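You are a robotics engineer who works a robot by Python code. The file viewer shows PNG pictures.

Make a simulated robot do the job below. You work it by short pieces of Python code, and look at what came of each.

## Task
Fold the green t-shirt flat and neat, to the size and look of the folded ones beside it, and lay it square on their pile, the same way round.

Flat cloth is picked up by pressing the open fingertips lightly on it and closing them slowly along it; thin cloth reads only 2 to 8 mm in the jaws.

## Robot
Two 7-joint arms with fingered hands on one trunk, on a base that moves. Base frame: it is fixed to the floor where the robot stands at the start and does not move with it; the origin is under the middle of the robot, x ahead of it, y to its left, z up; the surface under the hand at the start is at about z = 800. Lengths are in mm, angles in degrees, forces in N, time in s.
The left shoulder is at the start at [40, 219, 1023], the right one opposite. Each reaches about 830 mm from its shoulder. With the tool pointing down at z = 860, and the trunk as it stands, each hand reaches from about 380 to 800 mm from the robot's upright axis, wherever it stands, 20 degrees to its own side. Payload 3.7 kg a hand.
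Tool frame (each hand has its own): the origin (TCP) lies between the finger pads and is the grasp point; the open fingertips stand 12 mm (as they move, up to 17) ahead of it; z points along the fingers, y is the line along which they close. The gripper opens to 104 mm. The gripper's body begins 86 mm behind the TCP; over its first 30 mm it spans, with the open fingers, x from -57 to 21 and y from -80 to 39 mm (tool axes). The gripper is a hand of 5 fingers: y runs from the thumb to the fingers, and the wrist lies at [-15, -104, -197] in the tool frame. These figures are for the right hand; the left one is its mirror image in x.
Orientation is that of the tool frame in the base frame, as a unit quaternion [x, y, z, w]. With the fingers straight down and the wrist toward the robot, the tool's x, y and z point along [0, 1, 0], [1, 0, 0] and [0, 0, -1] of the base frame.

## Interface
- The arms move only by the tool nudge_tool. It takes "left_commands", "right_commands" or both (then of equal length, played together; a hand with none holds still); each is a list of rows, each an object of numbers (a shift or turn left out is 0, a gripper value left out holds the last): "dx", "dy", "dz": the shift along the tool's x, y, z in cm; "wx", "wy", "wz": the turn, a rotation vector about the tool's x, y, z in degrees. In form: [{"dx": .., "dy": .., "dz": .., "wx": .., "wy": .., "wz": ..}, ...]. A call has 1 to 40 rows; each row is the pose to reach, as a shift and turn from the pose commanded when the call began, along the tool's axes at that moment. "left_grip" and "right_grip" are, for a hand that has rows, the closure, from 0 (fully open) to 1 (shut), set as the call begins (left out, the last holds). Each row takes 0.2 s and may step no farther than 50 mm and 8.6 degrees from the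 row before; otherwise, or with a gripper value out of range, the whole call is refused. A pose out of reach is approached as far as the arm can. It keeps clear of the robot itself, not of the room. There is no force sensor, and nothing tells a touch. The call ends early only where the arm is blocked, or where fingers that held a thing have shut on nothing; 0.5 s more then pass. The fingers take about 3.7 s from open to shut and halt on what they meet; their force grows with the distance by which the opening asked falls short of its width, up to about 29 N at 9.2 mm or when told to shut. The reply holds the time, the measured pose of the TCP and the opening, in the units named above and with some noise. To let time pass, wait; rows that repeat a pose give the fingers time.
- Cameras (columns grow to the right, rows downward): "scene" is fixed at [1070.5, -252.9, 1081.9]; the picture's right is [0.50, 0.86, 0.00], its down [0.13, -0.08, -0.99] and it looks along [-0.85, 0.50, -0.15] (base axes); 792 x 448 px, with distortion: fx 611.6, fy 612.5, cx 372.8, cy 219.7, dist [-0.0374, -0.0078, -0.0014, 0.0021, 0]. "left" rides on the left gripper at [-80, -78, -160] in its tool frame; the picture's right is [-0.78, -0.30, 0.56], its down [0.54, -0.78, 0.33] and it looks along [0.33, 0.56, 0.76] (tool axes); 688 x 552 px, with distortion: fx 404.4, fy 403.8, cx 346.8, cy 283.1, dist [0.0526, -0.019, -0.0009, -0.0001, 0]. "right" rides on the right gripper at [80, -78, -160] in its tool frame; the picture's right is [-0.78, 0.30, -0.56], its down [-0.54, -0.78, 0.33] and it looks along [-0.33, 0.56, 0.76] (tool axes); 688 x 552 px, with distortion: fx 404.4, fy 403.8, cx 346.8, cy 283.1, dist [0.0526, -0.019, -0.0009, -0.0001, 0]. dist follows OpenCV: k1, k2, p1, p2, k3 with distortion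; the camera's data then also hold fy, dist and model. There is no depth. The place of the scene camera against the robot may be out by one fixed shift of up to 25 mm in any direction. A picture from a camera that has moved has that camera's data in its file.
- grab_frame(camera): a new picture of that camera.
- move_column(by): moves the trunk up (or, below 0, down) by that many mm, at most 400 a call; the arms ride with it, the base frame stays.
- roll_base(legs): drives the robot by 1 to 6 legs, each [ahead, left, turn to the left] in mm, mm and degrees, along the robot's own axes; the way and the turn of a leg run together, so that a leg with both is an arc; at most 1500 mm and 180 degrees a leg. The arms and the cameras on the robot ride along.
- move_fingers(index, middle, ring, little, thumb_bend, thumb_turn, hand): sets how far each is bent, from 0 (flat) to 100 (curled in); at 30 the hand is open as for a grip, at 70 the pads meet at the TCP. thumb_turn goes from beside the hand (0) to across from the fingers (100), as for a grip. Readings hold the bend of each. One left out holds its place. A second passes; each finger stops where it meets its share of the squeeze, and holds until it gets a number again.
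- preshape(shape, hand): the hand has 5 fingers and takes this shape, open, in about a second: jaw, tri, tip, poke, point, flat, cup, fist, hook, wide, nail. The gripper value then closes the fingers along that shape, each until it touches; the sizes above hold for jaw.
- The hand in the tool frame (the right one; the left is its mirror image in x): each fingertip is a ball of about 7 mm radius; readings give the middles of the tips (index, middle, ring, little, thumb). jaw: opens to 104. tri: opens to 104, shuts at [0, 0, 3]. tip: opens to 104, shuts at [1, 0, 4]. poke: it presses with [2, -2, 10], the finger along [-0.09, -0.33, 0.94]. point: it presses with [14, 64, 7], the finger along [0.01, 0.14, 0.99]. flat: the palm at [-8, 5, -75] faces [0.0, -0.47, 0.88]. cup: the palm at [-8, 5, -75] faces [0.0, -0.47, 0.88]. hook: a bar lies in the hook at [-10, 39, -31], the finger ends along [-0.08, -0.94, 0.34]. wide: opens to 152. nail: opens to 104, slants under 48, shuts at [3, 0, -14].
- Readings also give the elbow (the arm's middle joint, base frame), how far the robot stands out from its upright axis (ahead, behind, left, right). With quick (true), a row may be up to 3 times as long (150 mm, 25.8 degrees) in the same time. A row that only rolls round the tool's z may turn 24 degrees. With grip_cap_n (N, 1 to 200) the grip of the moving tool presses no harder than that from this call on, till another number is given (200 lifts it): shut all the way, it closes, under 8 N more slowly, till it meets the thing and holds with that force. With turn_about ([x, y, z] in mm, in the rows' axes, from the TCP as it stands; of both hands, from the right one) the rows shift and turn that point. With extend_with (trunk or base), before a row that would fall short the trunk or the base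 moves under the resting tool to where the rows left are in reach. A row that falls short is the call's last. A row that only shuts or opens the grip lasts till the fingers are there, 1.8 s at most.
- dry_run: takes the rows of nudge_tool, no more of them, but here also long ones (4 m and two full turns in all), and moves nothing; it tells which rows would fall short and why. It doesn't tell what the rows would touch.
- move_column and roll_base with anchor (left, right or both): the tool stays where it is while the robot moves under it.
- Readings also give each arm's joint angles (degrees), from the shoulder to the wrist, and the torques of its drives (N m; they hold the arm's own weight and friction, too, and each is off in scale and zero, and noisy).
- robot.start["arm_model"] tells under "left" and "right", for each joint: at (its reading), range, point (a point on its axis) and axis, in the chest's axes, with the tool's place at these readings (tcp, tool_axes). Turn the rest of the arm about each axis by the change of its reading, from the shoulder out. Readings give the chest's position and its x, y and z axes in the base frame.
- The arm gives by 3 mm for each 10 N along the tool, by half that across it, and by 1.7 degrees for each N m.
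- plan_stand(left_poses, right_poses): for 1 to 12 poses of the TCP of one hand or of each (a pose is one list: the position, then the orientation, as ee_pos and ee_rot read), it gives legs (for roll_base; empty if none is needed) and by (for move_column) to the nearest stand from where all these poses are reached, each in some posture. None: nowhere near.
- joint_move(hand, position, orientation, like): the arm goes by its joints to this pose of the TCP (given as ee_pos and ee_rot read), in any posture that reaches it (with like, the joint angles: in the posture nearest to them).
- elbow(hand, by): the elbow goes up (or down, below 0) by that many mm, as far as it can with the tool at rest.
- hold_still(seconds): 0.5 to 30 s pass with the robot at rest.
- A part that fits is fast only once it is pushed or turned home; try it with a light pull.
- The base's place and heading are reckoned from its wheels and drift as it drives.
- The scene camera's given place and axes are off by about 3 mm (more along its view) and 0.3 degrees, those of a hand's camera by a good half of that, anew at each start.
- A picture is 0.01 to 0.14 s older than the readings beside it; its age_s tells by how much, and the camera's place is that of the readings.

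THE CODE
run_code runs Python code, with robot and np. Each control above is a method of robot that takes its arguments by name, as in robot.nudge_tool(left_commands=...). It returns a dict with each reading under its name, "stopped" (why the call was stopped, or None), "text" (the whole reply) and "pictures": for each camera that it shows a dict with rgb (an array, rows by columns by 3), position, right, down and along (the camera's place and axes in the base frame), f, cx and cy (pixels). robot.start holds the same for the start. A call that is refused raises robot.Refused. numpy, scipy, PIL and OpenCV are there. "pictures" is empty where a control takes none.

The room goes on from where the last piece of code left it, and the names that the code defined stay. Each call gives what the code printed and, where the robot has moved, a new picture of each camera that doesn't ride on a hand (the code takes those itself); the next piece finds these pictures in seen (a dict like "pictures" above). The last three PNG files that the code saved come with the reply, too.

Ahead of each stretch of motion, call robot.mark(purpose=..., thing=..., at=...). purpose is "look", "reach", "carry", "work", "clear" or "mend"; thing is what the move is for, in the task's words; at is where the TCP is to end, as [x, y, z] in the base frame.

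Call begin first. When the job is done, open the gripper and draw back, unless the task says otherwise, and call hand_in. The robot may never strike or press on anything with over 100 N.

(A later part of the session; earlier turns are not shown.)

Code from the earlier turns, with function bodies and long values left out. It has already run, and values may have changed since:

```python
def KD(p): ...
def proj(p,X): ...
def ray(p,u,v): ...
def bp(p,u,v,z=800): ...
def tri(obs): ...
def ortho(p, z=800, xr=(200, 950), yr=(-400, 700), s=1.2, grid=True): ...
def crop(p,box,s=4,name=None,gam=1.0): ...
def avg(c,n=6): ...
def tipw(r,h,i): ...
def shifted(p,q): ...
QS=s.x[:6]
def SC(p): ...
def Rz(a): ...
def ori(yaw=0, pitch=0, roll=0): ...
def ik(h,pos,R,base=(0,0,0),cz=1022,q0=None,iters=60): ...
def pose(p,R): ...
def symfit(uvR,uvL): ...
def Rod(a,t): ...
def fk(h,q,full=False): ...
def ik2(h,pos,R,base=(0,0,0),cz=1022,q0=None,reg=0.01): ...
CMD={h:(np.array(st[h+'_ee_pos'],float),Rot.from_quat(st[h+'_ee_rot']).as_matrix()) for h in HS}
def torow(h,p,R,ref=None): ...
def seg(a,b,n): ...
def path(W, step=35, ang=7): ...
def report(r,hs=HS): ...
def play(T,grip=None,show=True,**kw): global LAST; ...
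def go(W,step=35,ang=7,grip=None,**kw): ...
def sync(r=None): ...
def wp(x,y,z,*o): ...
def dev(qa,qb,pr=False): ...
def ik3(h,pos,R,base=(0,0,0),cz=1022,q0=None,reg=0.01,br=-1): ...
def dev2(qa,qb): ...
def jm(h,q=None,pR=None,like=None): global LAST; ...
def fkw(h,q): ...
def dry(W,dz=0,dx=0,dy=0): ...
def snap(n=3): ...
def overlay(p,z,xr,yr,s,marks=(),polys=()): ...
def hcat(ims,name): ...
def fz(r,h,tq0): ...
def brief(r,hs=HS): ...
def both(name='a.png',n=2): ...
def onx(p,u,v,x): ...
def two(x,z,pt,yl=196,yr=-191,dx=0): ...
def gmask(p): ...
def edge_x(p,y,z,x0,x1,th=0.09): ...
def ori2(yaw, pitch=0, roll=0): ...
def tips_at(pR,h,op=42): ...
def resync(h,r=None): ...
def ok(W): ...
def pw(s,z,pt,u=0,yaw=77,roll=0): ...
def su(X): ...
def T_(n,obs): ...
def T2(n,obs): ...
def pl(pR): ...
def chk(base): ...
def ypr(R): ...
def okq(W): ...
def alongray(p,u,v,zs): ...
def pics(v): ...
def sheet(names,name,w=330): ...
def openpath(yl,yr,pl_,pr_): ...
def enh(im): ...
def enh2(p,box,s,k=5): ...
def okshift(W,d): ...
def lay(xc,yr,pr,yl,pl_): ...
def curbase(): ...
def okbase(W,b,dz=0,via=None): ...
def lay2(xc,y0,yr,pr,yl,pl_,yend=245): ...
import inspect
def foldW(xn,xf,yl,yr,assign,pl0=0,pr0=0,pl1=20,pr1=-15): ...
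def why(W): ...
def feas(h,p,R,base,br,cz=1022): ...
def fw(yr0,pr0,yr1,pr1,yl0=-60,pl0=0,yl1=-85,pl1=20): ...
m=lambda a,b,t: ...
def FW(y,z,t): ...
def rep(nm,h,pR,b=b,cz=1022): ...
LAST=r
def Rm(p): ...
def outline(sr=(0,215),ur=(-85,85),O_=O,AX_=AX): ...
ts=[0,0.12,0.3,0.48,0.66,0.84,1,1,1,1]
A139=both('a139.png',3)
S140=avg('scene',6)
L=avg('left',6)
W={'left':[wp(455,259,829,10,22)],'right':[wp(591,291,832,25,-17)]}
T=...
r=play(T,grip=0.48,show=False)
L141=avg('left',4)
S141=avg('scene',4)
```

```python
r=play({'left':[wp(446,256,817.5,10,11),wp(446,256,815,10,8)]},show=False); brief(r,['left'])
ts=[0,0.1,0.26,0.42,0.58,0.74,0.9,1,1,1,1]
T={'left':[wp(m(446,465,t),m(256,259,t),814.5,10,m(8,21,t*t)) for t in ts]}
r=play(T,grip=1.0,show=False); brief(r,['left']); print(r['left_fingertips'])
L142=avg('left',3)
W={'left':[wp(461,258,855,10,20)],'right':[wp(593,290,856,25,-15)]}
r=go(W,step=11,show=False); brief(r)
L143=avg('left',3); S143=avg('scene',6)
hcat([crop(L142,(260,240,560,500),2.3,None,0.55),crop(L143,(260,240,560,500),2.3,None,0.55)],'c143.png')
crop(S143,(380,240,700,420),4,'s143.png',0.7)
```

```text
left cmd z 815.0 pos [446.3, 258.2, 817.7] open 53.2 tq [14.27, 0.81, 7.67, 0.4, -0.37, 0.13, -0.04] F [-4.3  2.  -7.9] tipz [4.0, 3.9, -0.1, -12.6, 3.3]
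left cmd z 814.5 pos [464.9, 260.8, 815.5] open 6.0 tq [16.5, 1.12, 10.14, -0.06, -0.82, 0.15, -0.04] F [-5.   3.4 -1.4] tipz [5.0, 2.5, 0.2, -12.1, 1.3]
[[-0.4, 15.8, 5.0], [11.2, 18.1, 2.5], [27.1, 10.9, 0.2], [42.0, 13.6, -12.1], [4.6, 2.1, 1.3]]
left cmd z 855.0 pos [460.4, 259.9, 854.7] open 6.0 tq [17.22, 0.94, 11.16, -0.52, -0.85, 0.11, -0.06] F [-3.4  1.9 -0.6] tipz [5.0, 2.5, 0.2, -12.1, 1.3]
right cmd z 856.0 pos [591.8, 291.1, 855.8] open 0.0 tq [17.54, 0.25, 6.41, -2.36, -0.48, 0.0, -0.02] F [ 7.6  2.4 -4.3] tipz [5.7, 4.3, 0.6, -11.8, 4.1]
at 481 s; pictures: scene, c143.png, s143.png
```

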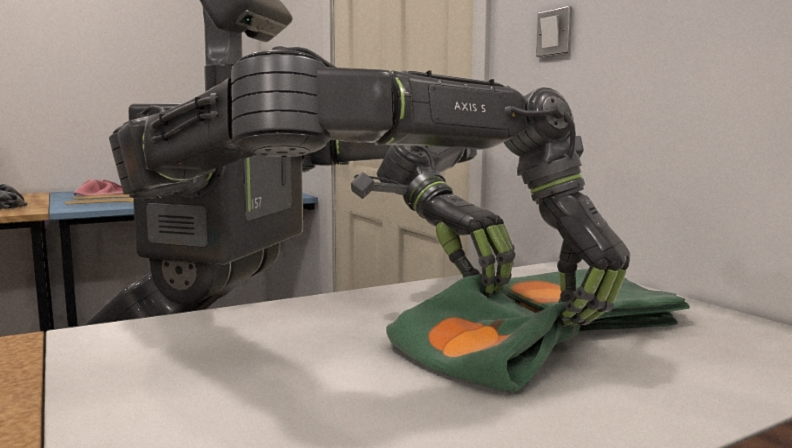

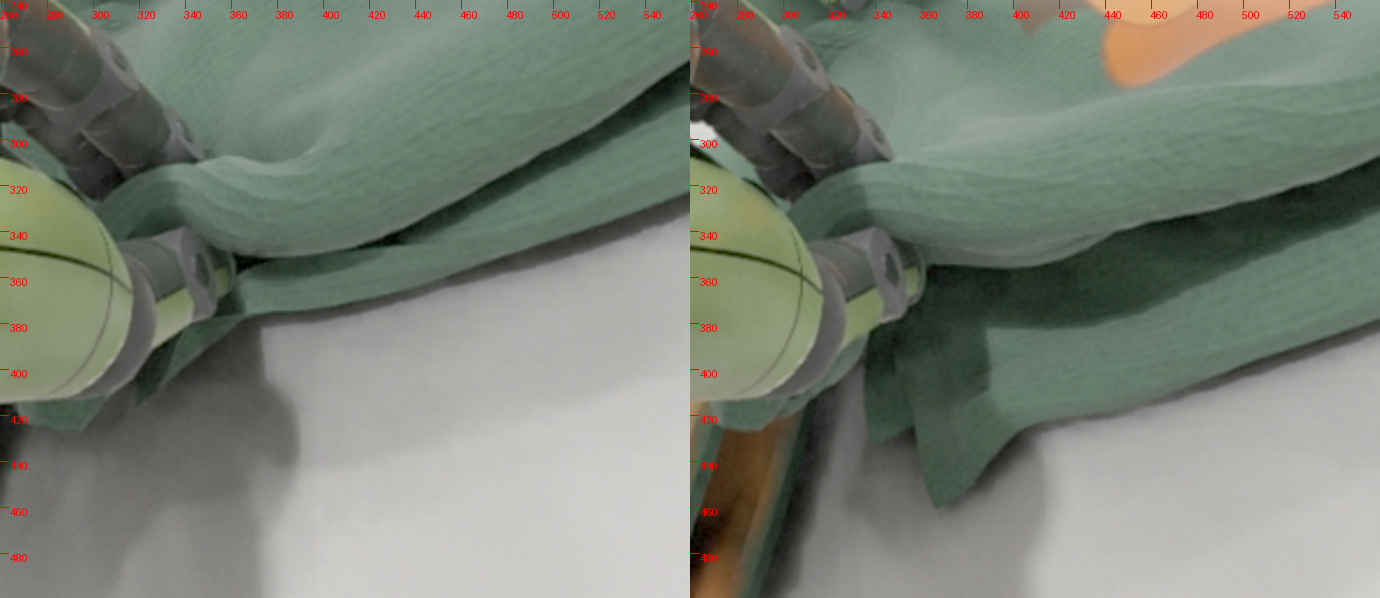

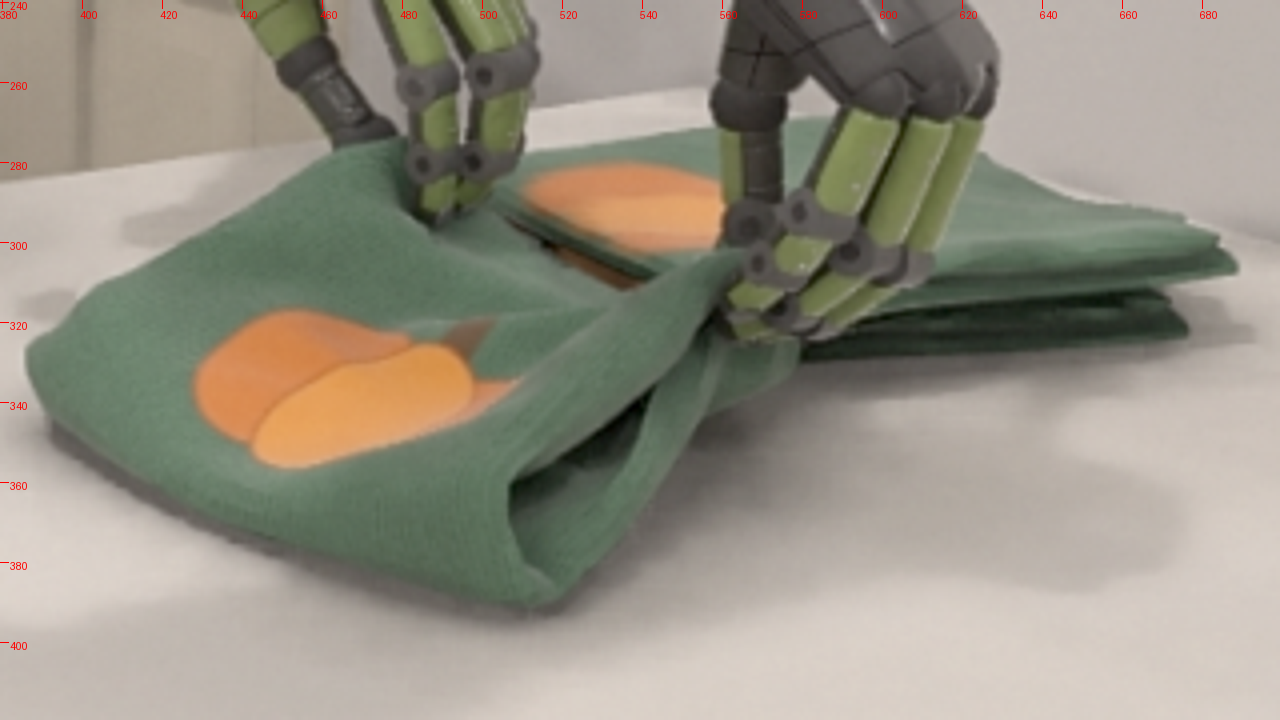

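```python
L=avg('left',5)
print([bp(L,*uv,805).round(0).tolist() for uv in [(368,458),(410,423),(480,407),(560,380),(340,432)]])
for yl,xl in [(10,477),(10,481),(25,476),(40,472)]:
    for pr in (-17,-24):
        W={'left':[wp(466,258,828,10,14),wp(xl,257,822,yl,6),wp(xl+8,258,812,yl,16)],'right':[wp(593,291,832,25,pr)]*3}
        print(yl,xl,pr,why(W))
```

```text
[[438.0, 289.0, 805.0], [450.0, 262.0, 805.0], [448.0, 224.0, 805.0], [450.0, 187.0, 805.0], [458.0, 310.0, 805.0]]
10 477 -17 OK
10 477 -24 OK
10 481 -17 OK
10 481 -24 OK
25 476 -17 OK
25 476 -24 OK
40 472 -17 OK
40 472 -24 OK
at 481 s; pictures: scene
```

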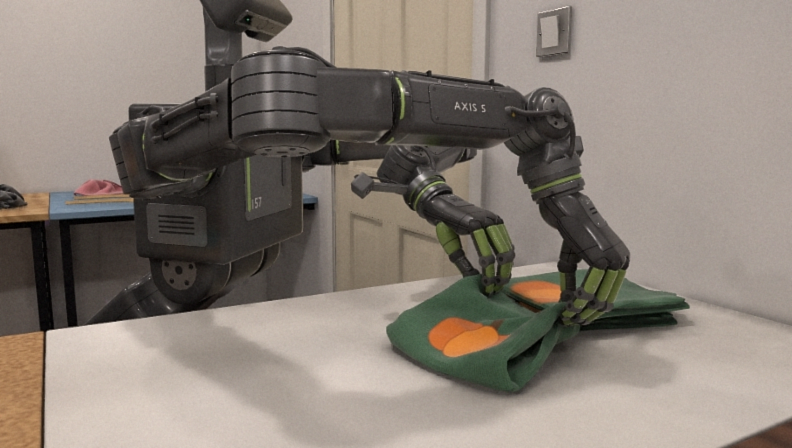

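```python
W={'left':[wp(465,257,829,10,14)],'right':[wp(592,291,832,25,-24)]}
r=go(W,step=10,show=False)
T={'left':[wp(m(465,481,t),257,m(829,825,t),12,m(14,6,t)) for t in np.linspace(0.15,1,7)]}
r=play(T,grip=0.6,show=False); brief(r)
L144=avg('left',4); S144=avg('scene',4)
tl=tips_at(wp(481,259.5,818,12,6),'left',42); print(tl)
hcat([crop(L144,(260,240,560,500),2.4,None,0.55),overlay(L144,806,(410,540),(200,330),4.8,marks=[t[:2] for t in tl[[0,1,2,4]]])],'c144.png')
crop(S144,(380,220,700,420),4,'s144.png',0.7)
```

```text
left cmd z 825.0 pos [480.4, 259.4, 825.2] open 41.6 tq [17.38, 0.93, 10.67, -0.29, -0.81, 0.25, -0.02] F [-3.4  1.6 -1.4] tipz [4.0, 4.2, -0.2, -12.5, 2.8]
right cmd z 832.0 pos [590.4, 292.4, 831.8] open 0.0 tq [17.49, -0.04, 5.86, -1.57, -0.32, -0.04, 0.02] F [ 5.1  2.6 -4.4] tipz [5.7, 4.3, 0.6, -11.8, 4.1]
[[510.2 259.6 817. ]
 [506.7 276.2 817. ]
 [503.9 292.  820.8]
 [501.3 307.8 833.2]
 [453.8 253.7 812.1]]
at 484 s; pictures: scene, c144.png, s144.png
```

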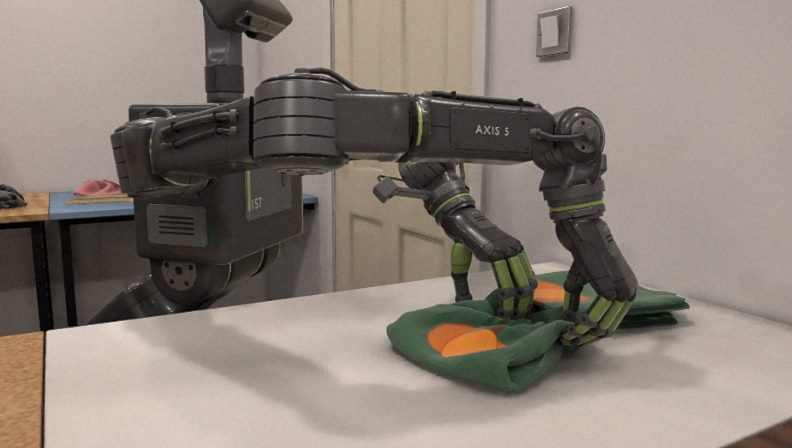

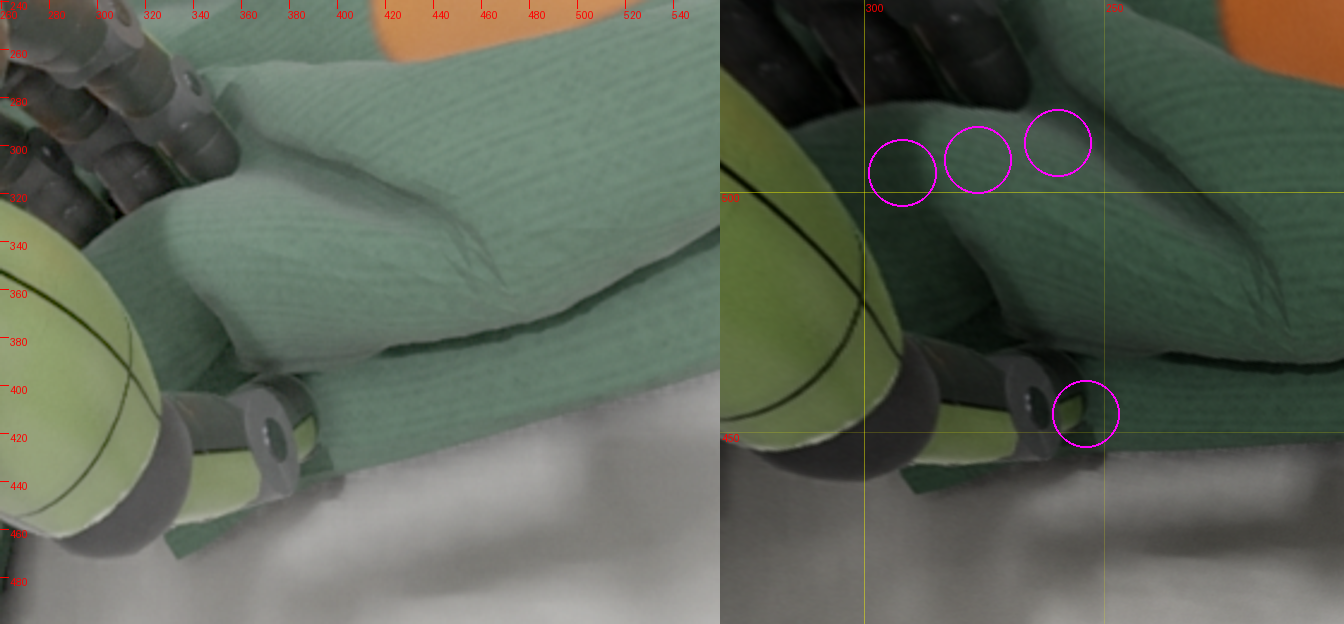

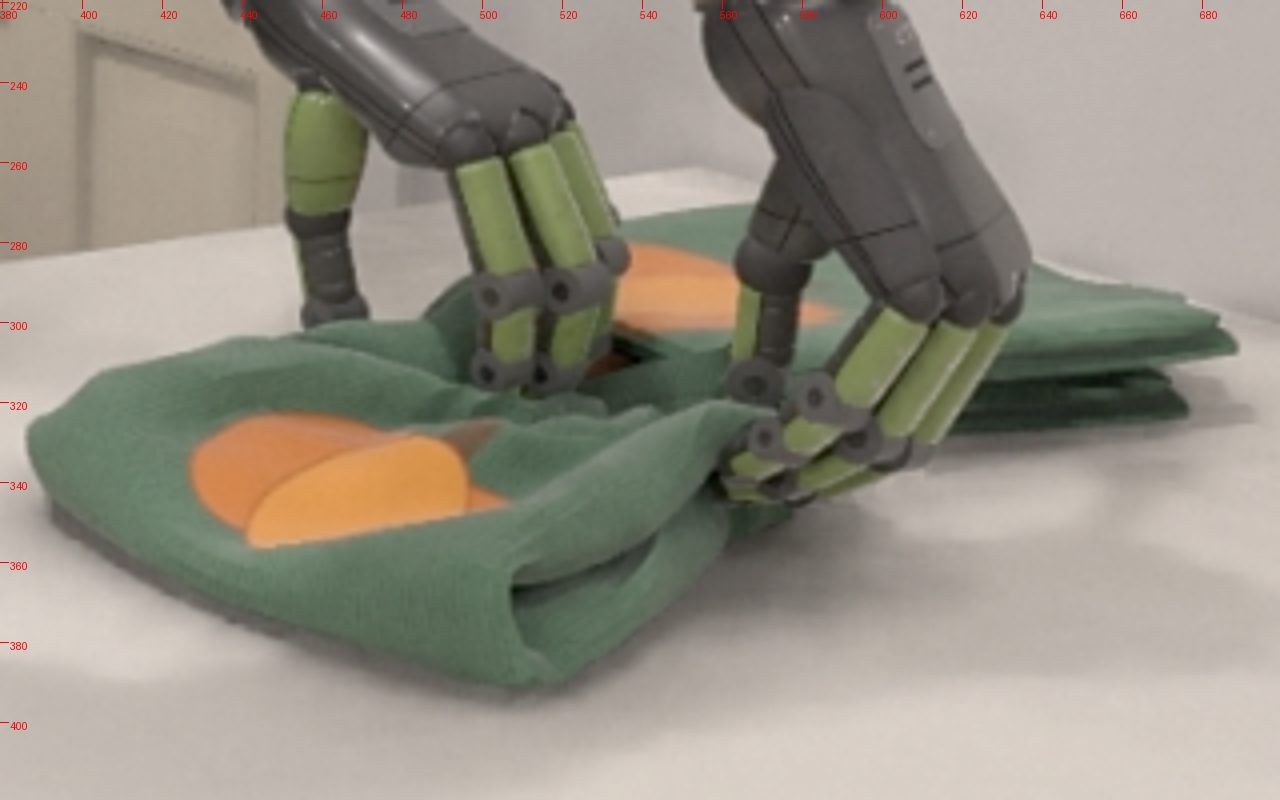

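```python
r=play({'left':[wp(481,257,819,12,6),wp(481,257,814,12,6)]},show=False); brief(r,['left']); print(r['left_fingertips'])
ts=[0,0.12,0.3,0.5,0.7,0.9,1,1,1,1]
T={'left':[wp(m(481,483,t),257,m(814,812,t),12,m(6,15,t*t)) for t in ts]}
r=play(T,grip=1.0,show=False); brief(r,['left']); print(r['left_fingertips'])
L145=avg('left',3)
W={'left':[wp(476,256,855,12,15)],'right':[wp(593,290,858,25,-20)]}
r=go(W,step=11,show=False); brief(r)
L146=avg('left',3); S146=avg('scene',6)
hcat([crop(L145,(260,240,560,500),2.3,None,0.55),crop(L146,(260,240,560,500),2.3,None,0.55)],'c146.png')
crop(S146,(380,240,700,420),4,'s146.png',0.7)
```

```text
left cmd z 814.0 pos [480.7, 258.6, 817.9] open 41.7 tq [13.92, 0.61, 6.9, -0.24, -0.16, 0.21, -0.09] F [ -2.2   0.5 -10.4] tipz [4.0, 4.2, -0.2, -12.5, 3.2]
[[-5.8, 28.2, 4.0], [11.3, 29.1, 4.2], [27.5, 29.2, -0.2], [42.7, 29.9, -12.5], [0.2, -28.4, 3.2]]
left cmd z 812.0 pos [481.9, 258.7, 816.6] open 2.8 tq [13.14, 0.32, 6.39, -0.21, -0.03, 0.27, -0.07] F [ -2.7   0.2 -11.4] tipz [4.3, 2.9, -0.5, -13.2, 1.7]
[[-8.3, 14.0, 4.3], [11.9, 11.9, 2.9], [27.9, 6.9, -0.5], [42.9, 8.4, -13.2], [0.1, -3.4, 1.7]]
left cmd z 855.0 pos [475.2, 257.5, 854.5] open 2.7 tq [18.28, 1.65, 11.5, -0.53, -0.75, 0.24, -0.09] F [-4.   3.6  1.3] tipz [3.1, 2.9, -0.5, -13.2, 1.7]
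right cmd z 858.0 pos [591.4, 290.8, 857.7] open 0.0 tq [18.62, 0.26, 6.54, -2.39, -0.39, -0.02, 0.0] F [ 6.5  2.1 -2.3] tipz [5.7, 4.3, 0.6, -11.8, 4.1]
at 491 s; pictures: scene, c146.png, s146.png
```

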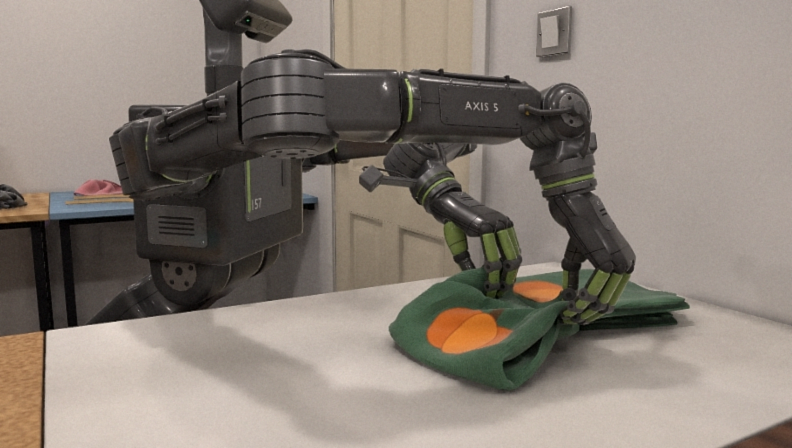

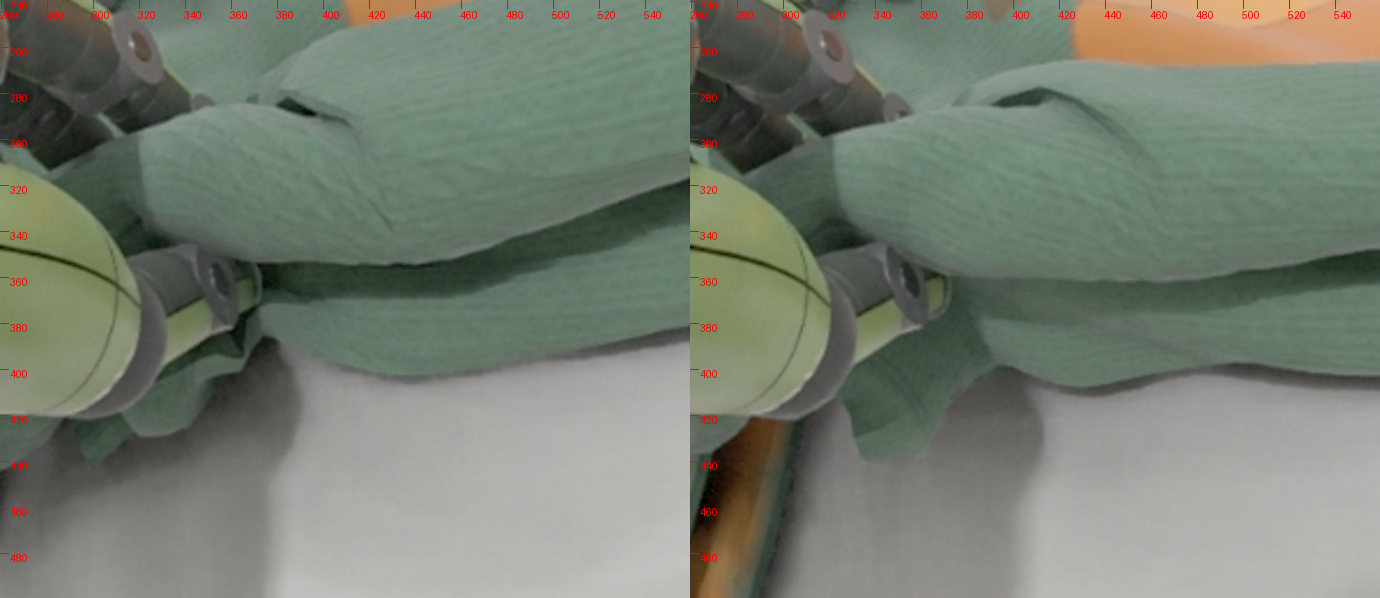

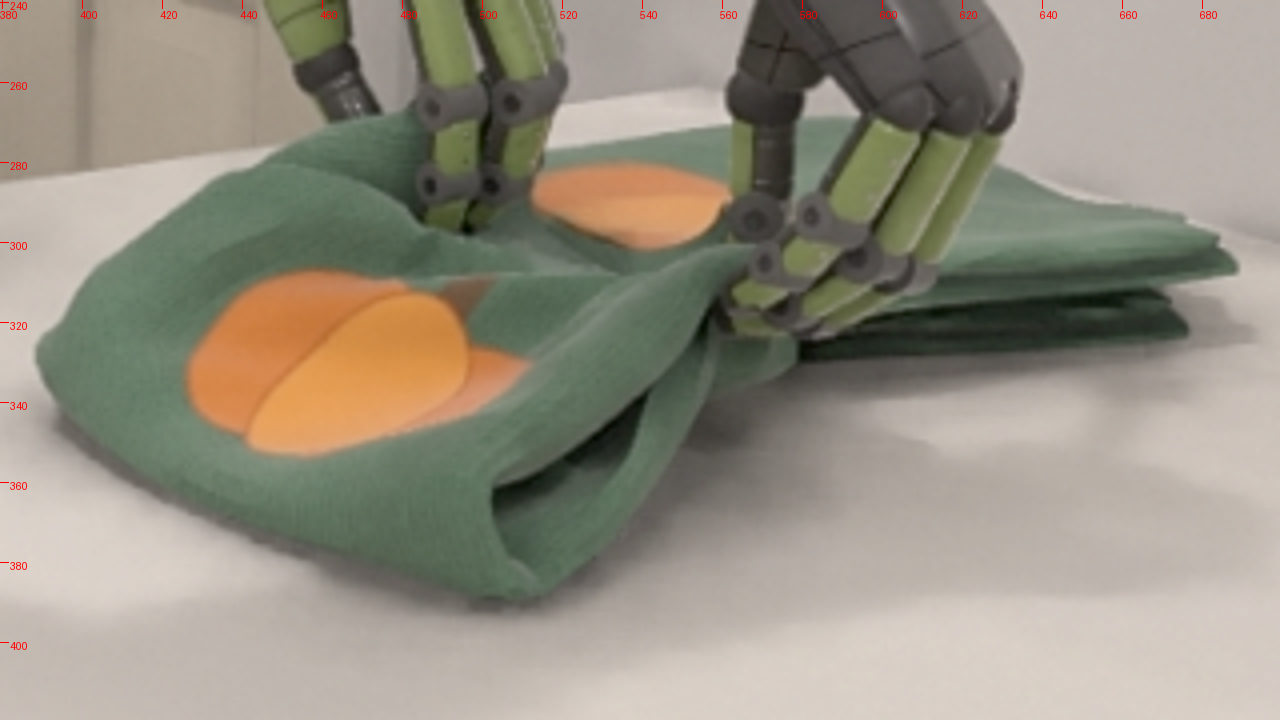

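```python
def carry(ro,yr_end,pr_end,yl_end=-4):
    WL=[wp(471,255,925,11,15,ro*.55),wp(460,268,1008,6,15,ro),pw(45,1012,15,-48,yl_end,ro),pw(100,975,15,-48,yl_end,ro),pw(138,915,15,-48,yl_end,ro*.55),pw(147,868,15,-48,yl_end,0)]
    WR=[wp(589,284,934,24,-17,ro*.55),wp(578,275,1024,20,-12,ro),pw(45,1028,-8,69,yr_end,ro),pw(108,988,-6,69,yr_end,ro),pw(152,921,-4,69,yr_end,ro*.55),pw(163,868,pr_end,69,yr_end,0)]
    return {'left':WL,'right':WR}
for a in [(35,12,-3),(35,12,2),(35,18,0),(25,18,0),(35,25,0),(20,25,3),(0,25,3)]:
    print(a,why(carry(*a)))
```

```text
(35, 12, -3) right: row 6 (row 6: the arm is stretched; short by 7.0 mm and 2.0 degrees; no clear posture reaches the las
(35, 12, 2) OK
(35, 18, 0) OK
(25, 18, 0) OK
(35, 25, 0) OK
(20, 25, 3) OK
(0, 25, 3) OK
at 491 s; pictures: scene
```

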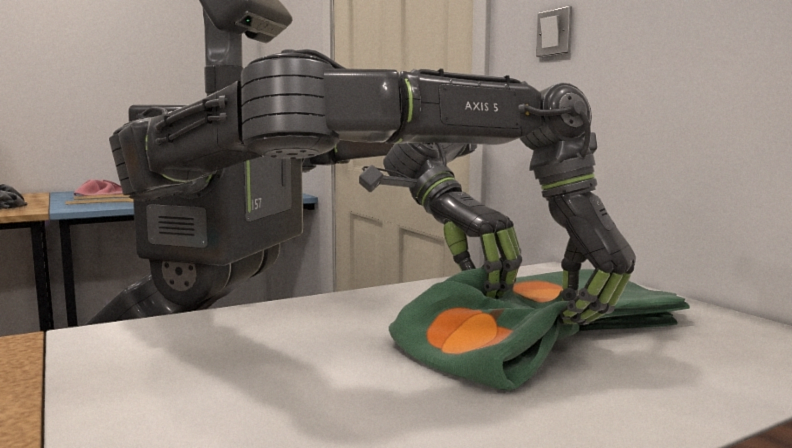

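```python
CW=carry(35,16,1)
robot.mark(purpose='carry',thing='green t-shirt onto the pile',at=CW['left'][-1][0].round(0).tolist())
r=go({h:CW[h][:1] for h in CW},step=16,ang=5,show=False); brief(r)
A147=both('a147.png',3)
S147=avg('scene',6); crop(S147,(360,180,700,420),3.8,'s147.png',0.7)
```

```text
left cmd z 925.0 pos [470.1, 256.6, 924.6] open 2.7 tq [15.99, 3.11, 9.97, -1.65, -0.98, 0.08, -0.04] F [ 2.4  1.7 -5.1] tipz [3.1, 2.9, -0.5, -13.2, 1.7]
right cmd z 934.0 pos [588.1, 285.5, 934.2] open 0.0 tq [15.66, -1.29, 6.87, -2.01, -0.31, 0.23, 0.0] F [10.   5.8 -5.6] tipz [5.7, 4.3, 0.6, -11.8, 4.1]
at 493 s; pictures: scene, a147.png, s147.png
```

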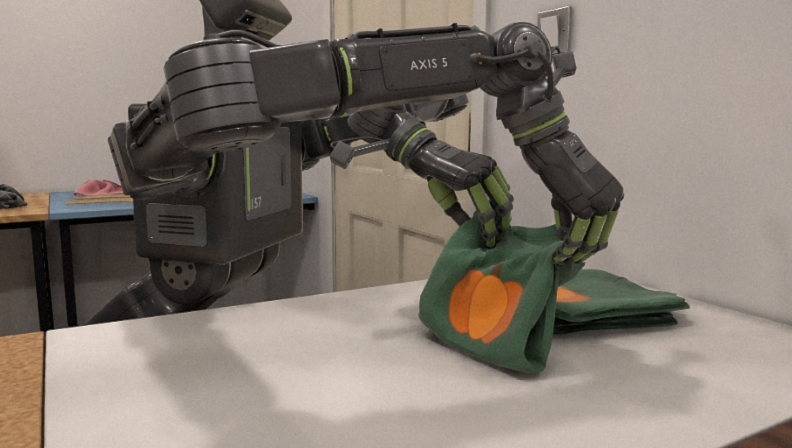

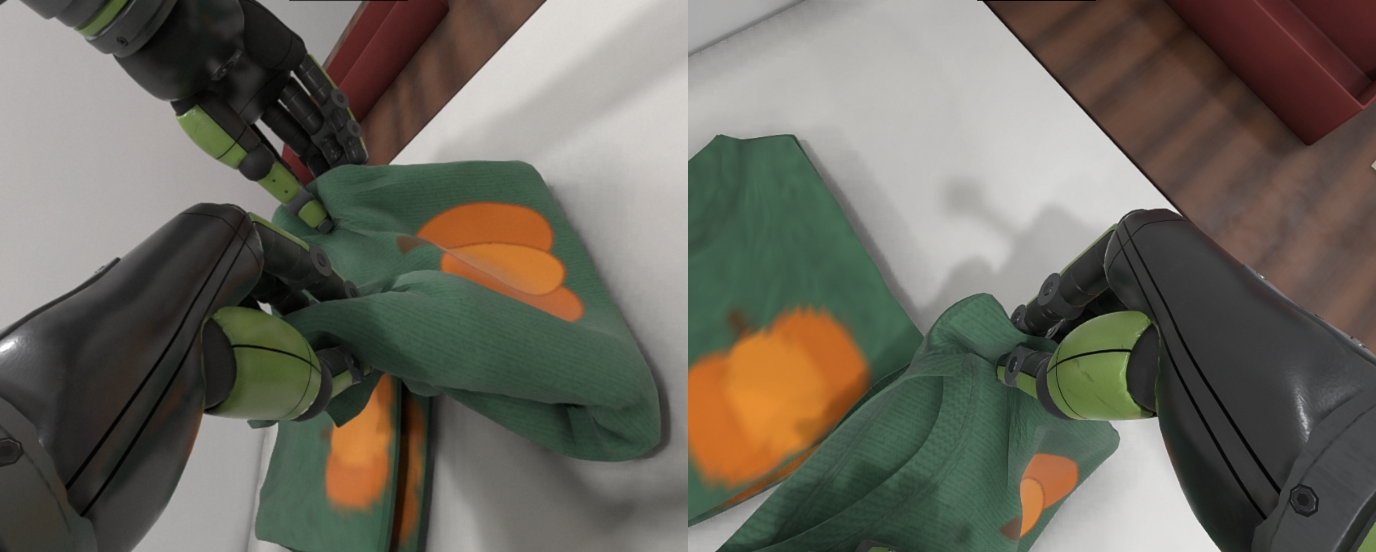

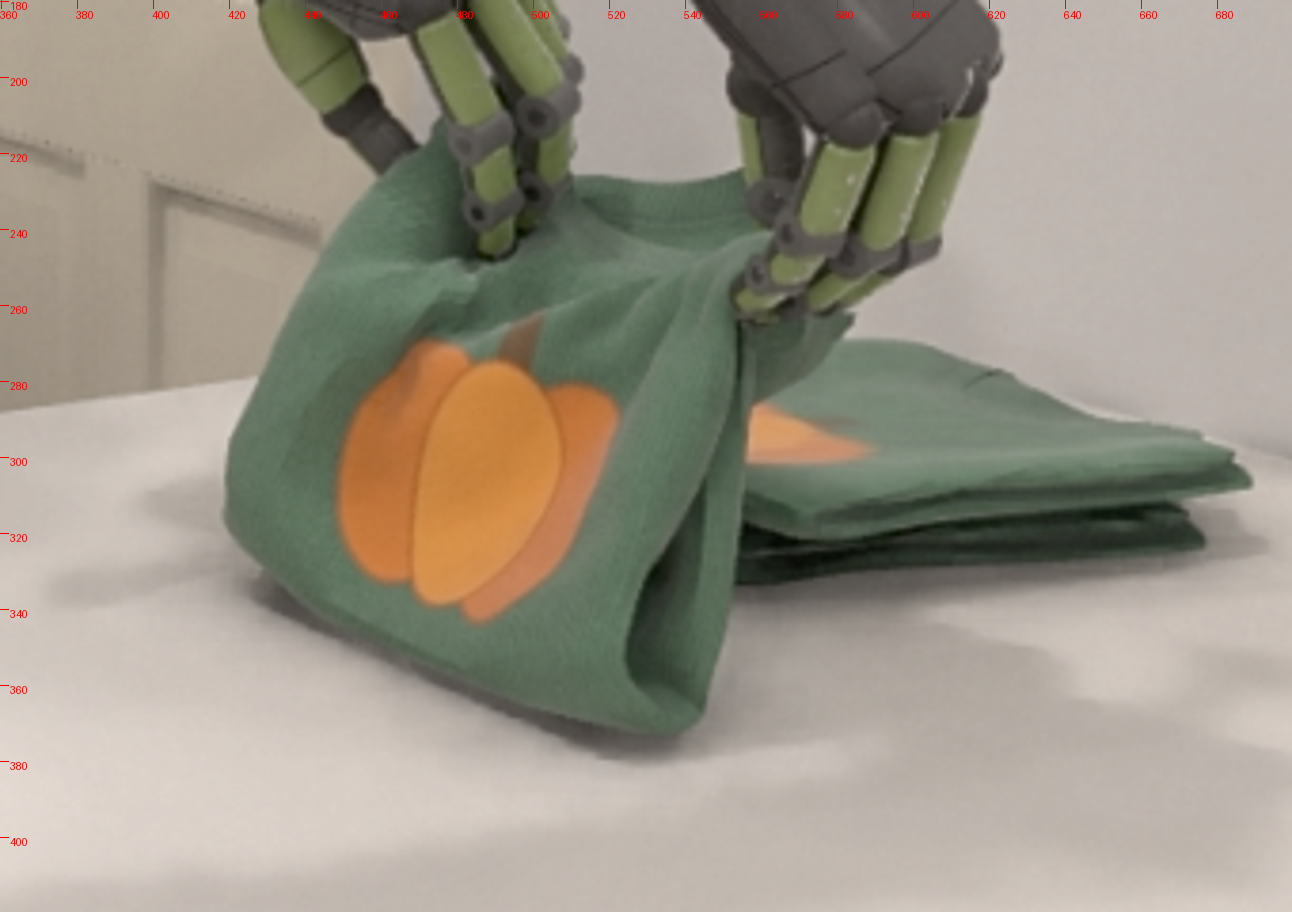

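```python
W={'left':[wp(461,270,995,6,15,33),pw(45,1000,15,-48,-4,35)],'right':[wp(578,282,1006,21,-12,33),pw(50,1011,-8,69,16,35)]}
print(why(W))
r=go(W,step=16,ang=4,show=False); brief(r)
r=robot.hold_still(seconds=0.6); LAST=r
A148=both('a148.png',3)
S148=avg('scene',6); crop(S148,(420,120,720,360),4,'s148.png',0.7)
```

```text
OK
left cmd z 1000.0 pos [431.7, 392.5, 999.6] open 2.8 tq [17.04, 1.05, 10.49, -1.87, -1.01, 0.12, -0.03] F [ 2.3 -0.6 -3.4] tipz [4.3, 2.9, -0.5, -13.2, 1.4]
right cmd z 1011.0 pos [547.4, 377.9, 1010.9] open 0.0 tq [16.27, -0.05, 6.79, -1.87, -0.68, 0.51, -0.05] F [ 9.8  5.3 -2.9] tipz [5.7, 4.3, 0.6, -11.8, 4.4]
at 499 s; pictures: scene, a148.png, s148.png
```

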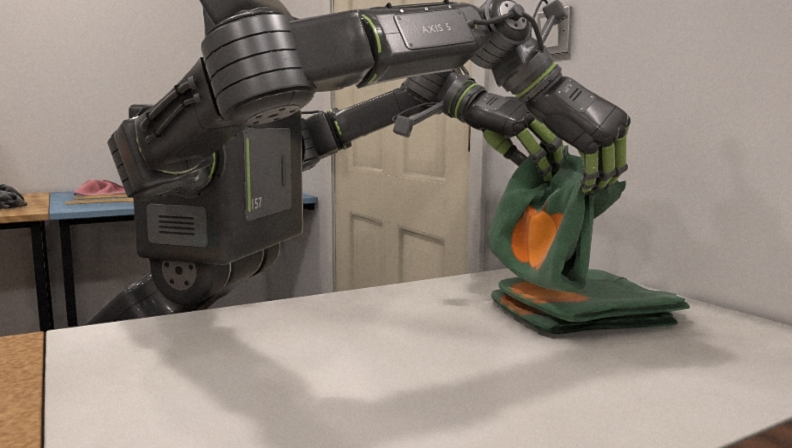

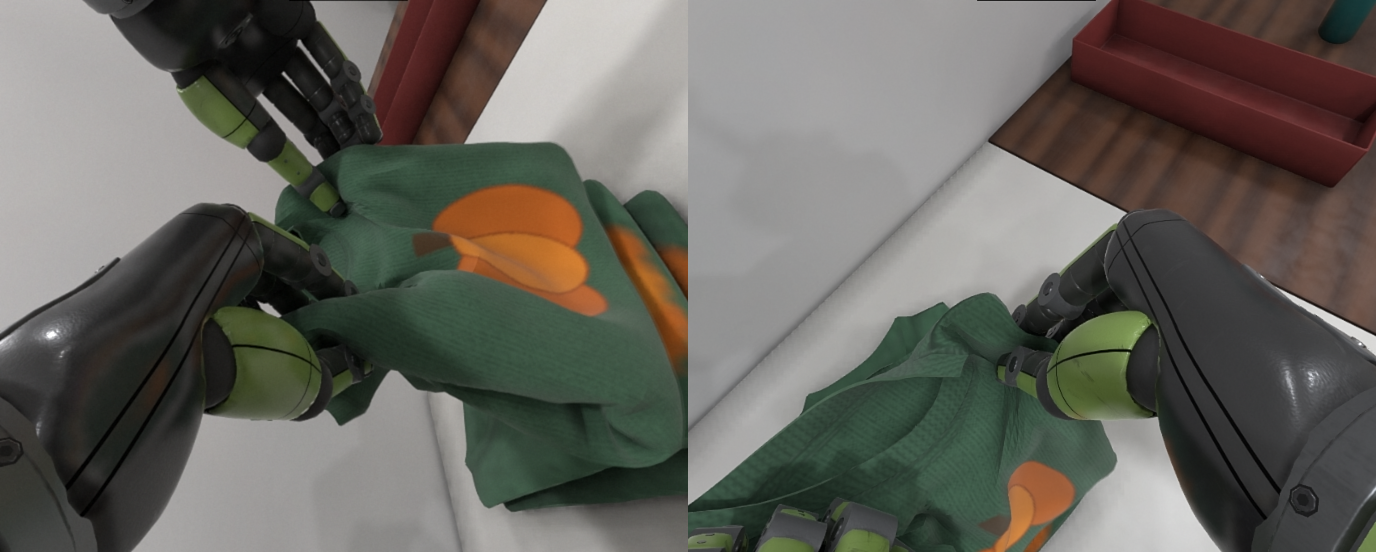

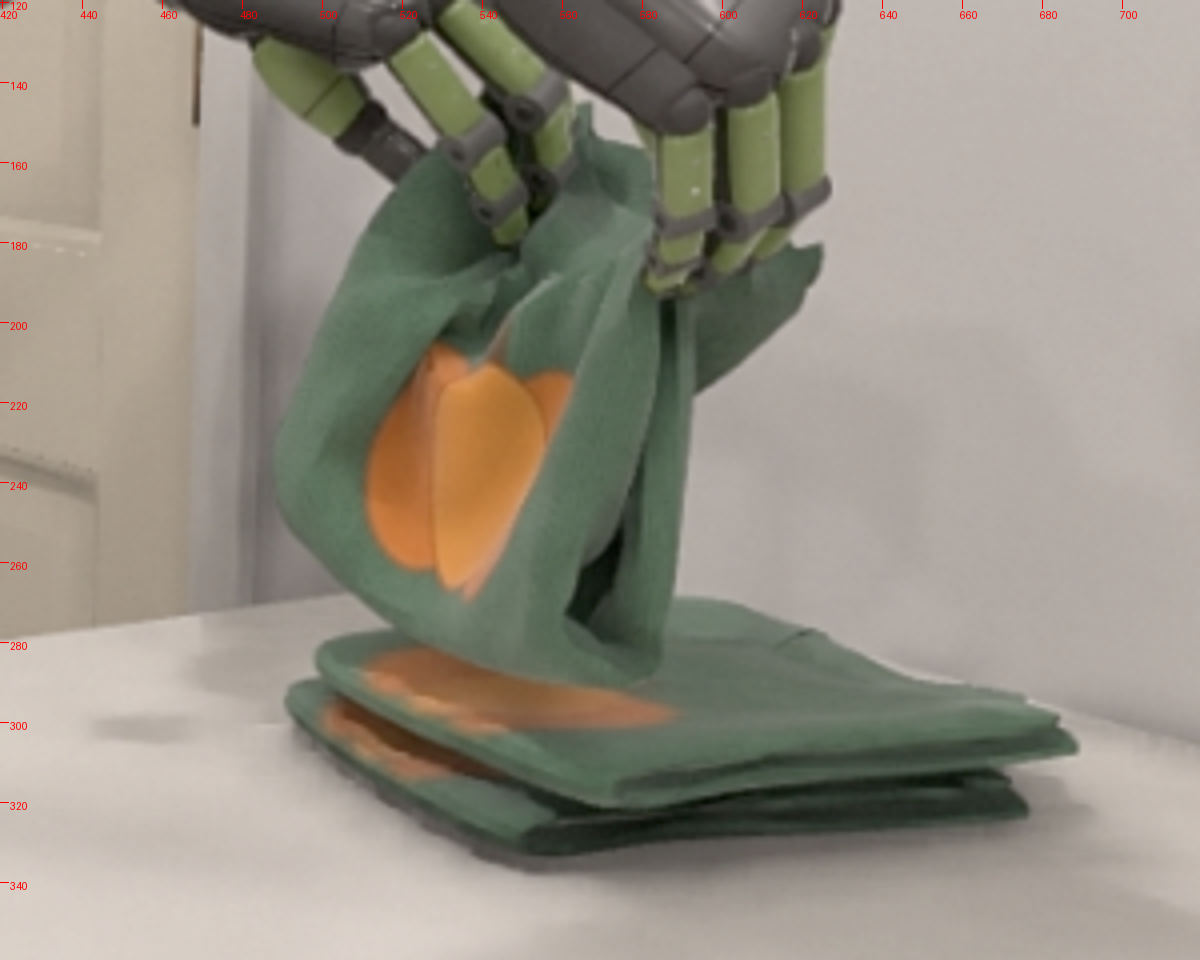

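```python
A=both('a.png',3); A149=A
S149=avg('scene',4)
crop(S149,(380,60,700,380),3,'s.png',0.8)
print(QS)
```

```text
[ 1.13227863  0.4238381  -1.6955045  -0.37650089 -0.8860965   0.3015071 ]
at 500 s; pictures: a.png, s.png
```

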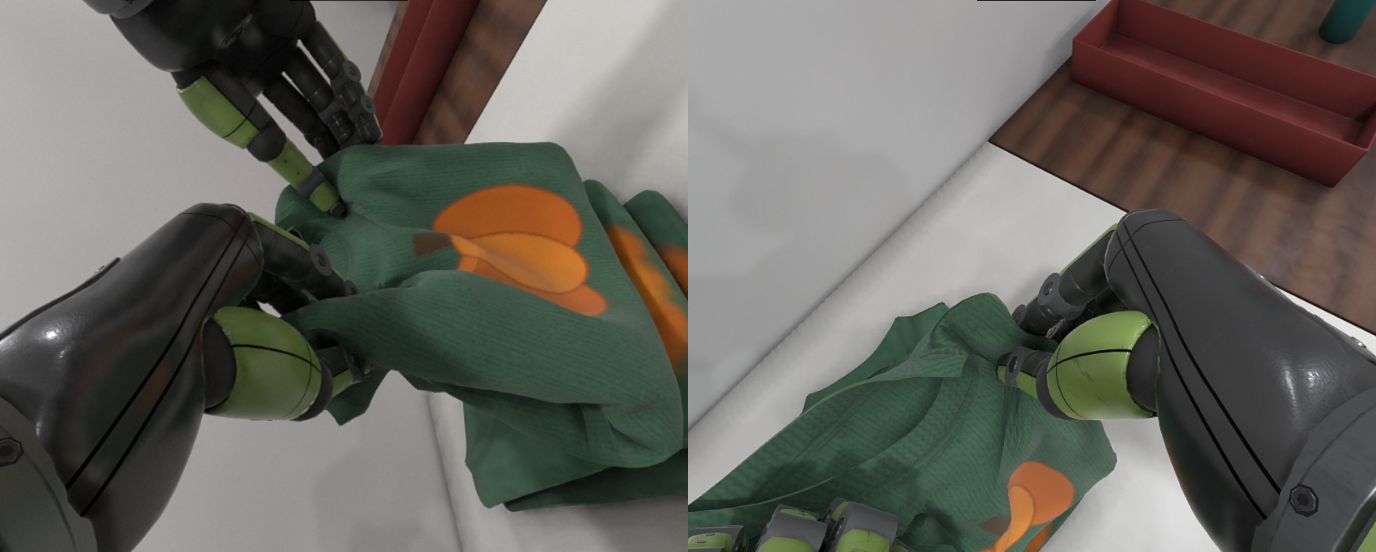

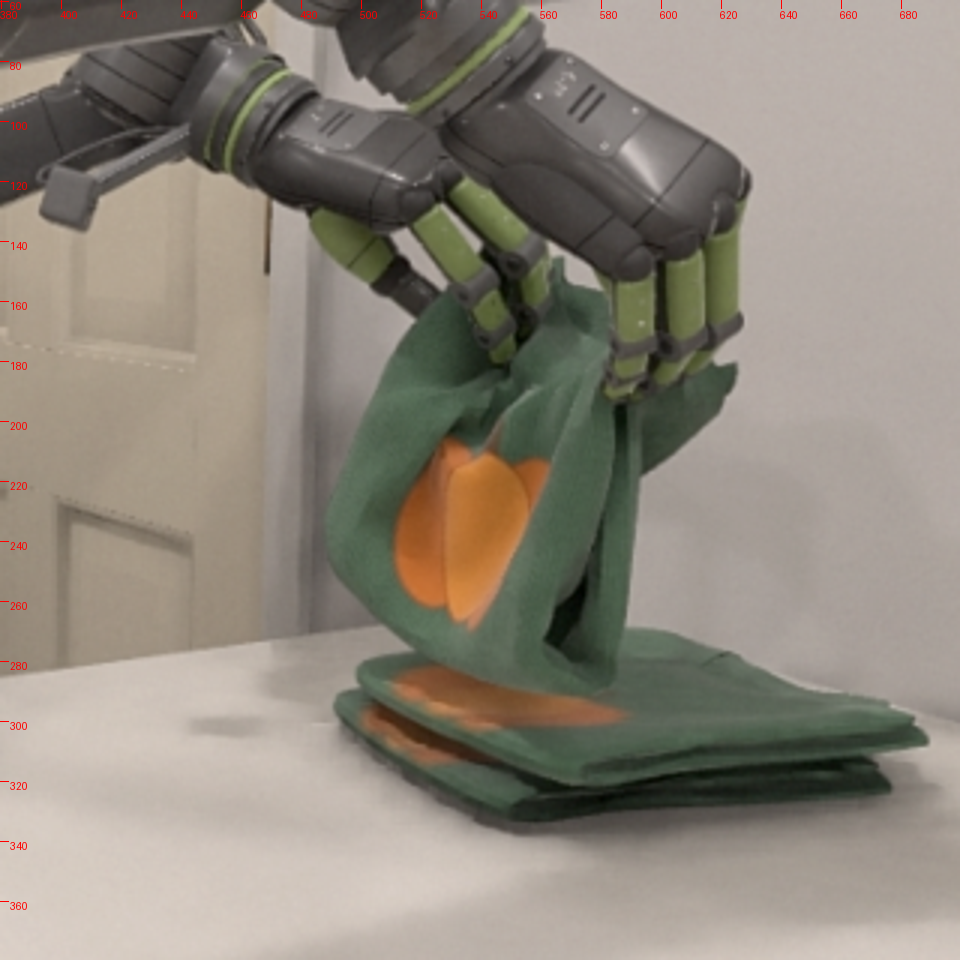

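```python
S=SC(S149); L=A149['left']; Rr=A149['right']
hcat([crop(L,(400,110,688,520),2.4,None,0.8),crop(Rr,(200,380,480,552),2.6,None,0.8)],'a.png')
for nm,obs in {'far':[(S,565,280),(L,560,148),(Rr,427,462)],'far2':[(L,560,148),(Rr,427,462)],'near':[(S,490,243),(L,680,448)],
   'stem':[(S,545,200),(L,416,243),(Rr,295,528)]}.items():
    X,res=tri(obs); print(nm,X.round(),su(X),res)
for nm,(p,u,v,z) in {'pile far front top':(S,574,318,828),'pile near front':(S,499,285,828),'pile far shoulder':(S,689,306,826)}.items():
    X=bp(p,u,v,z); print(nm,X.round(),su(X))
for X in [(392,355,828),(565,333,828),(592,522,828)]:
    print(X,proj(S,np.array(X)).round(),proj(L,np.array(X)).round(),proj(Rr,np.array(X)).round())
```

```text
far [553. 314. 880.] [-11.  83. 880.] [array([-4.6, -0.2]), array([-0. ,  0.6]), array([-1.4, -8.2])]
far2 [548. 311. 884.] [-14.  78. 884.] [array([ 0.3, -0.9]), array([-0.8, -0.1])]
near [379. 349. 890.] [ -4. -95. 890.] [array([-0.1,  0.1]), array([-0.3, -0.1])]
stem [479. 356. 971.] [ 19.   3. 971.] [array([ 0.3, -2.8]), array([6.2, 5.1]), array([ 5.3, -3.8])]
pile far front top [559. 336. 828.] [ 12.  85. 828.]
pile near front [395. 356. 828.] [  5. -80. 828.]
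pile far shoulder [600. 515. 826.] [195.  96. 826.]
(392, 355, 828) [497. 285.] [754. 434.] [254. 639.]
(565, 333, 828) [576. 320.] [594. 183.] [404. 433.]
(592, 522, 828) [687. 302.] [453. 319.] [253. 302.]
at 500 s; pictures: a.png
```

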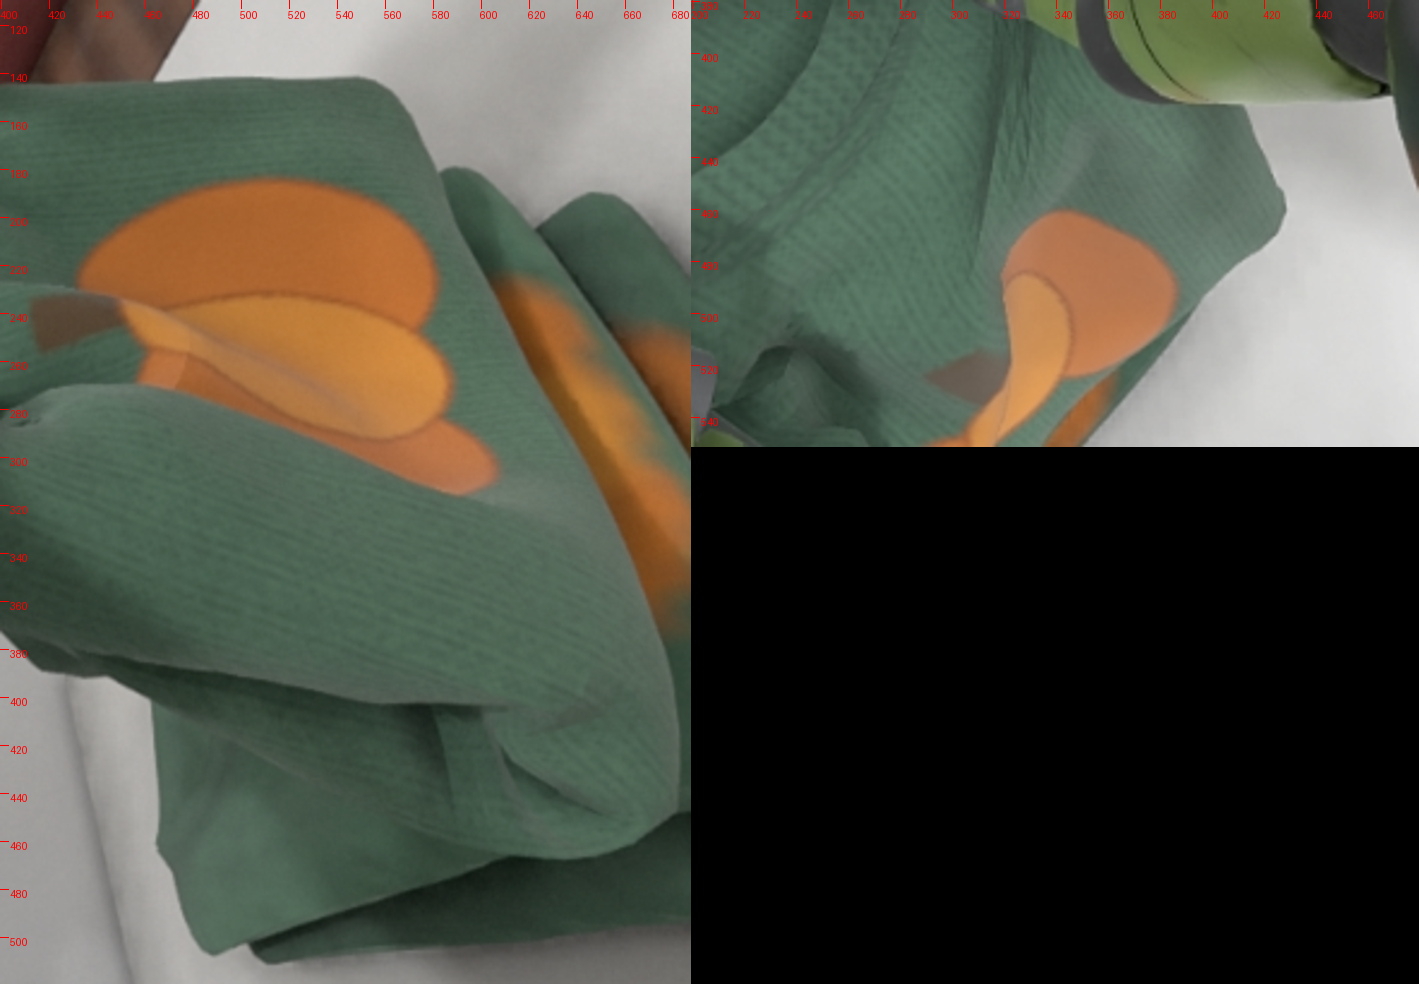

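```python
W={'left':[pw(50,976,15,-45,-4,35),pw(92,950,15,-45,-4,33)],
   'right':[pw(56,988,-8,72,16,35),pw(101,962,-6,72,16,33)]}
W2={'left':[pw(128,910,15,-45,-4,19),pw(145,868,15,-45,-4,0)],'right':[pw(141,917,-4,72,16,19),pw(161,868,1,72,16,0)]}
print(why({h:W[h]+W2[h] for h in W}))
if ok(W):
    robot.mark(purpose='carry',thing='green t-shirt onto the pile',at=[float(v) for v in W2['left'][-1][0]])
    r=go(W,step=14,ang=5)
    A150=both('a.png',3); S150=avg('scene',4); crop(S150,(420,100,720,380),3,'s.png',0.8)
```

```text
OK
t 502.5 stopped None chest [34.4, 34.9, 1024.8] out [680.0, 410.0, 400.0, 420.0]
left [443.1, 437.7, 949.9] err [-0.7  1.5 -0.1] [ 0.1 -0.4  0. ] open 2.8 elbow [38.0, 503.1, 1105.9]
   q [106.6, 26.6, -97.6, 105.5, 45.0, -62.9, 41.6] tq [18.43, 1.42, 10.76, -1.47, -0.87, 0.28, -0.04]
   tips [[-8.8, 15.5, 4.3], [11.9, 11.9, 2.9], [27.9, 6.9, -0.5], [42.9, 8.4, -13.2], [-0.9, -2.6, 1.4]]
right [559.3, 427.5, 962.0] err [-1.4  1.8  0. ] [-0.2  0.1 -0. ] open 0.0 elbow [502.0, -4.9, 1106.0]
   q [106.6, 27.0, -96.7, 77.9, 75.5, -60.8, 96.5] tq [17.99, 0.95, 6.32, -1.81, -0.75, 0.44, 0.06]
   tips [[7.2, 7.8, 5.7], [-13.6, 2.1, 4.3], [-27.0, -0.7, 0.6], [-43.7, 1.9, -11.8], [2.4, -4.8, 4.4]]
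at 503 s; pictures: scene, a.png, s.png
```

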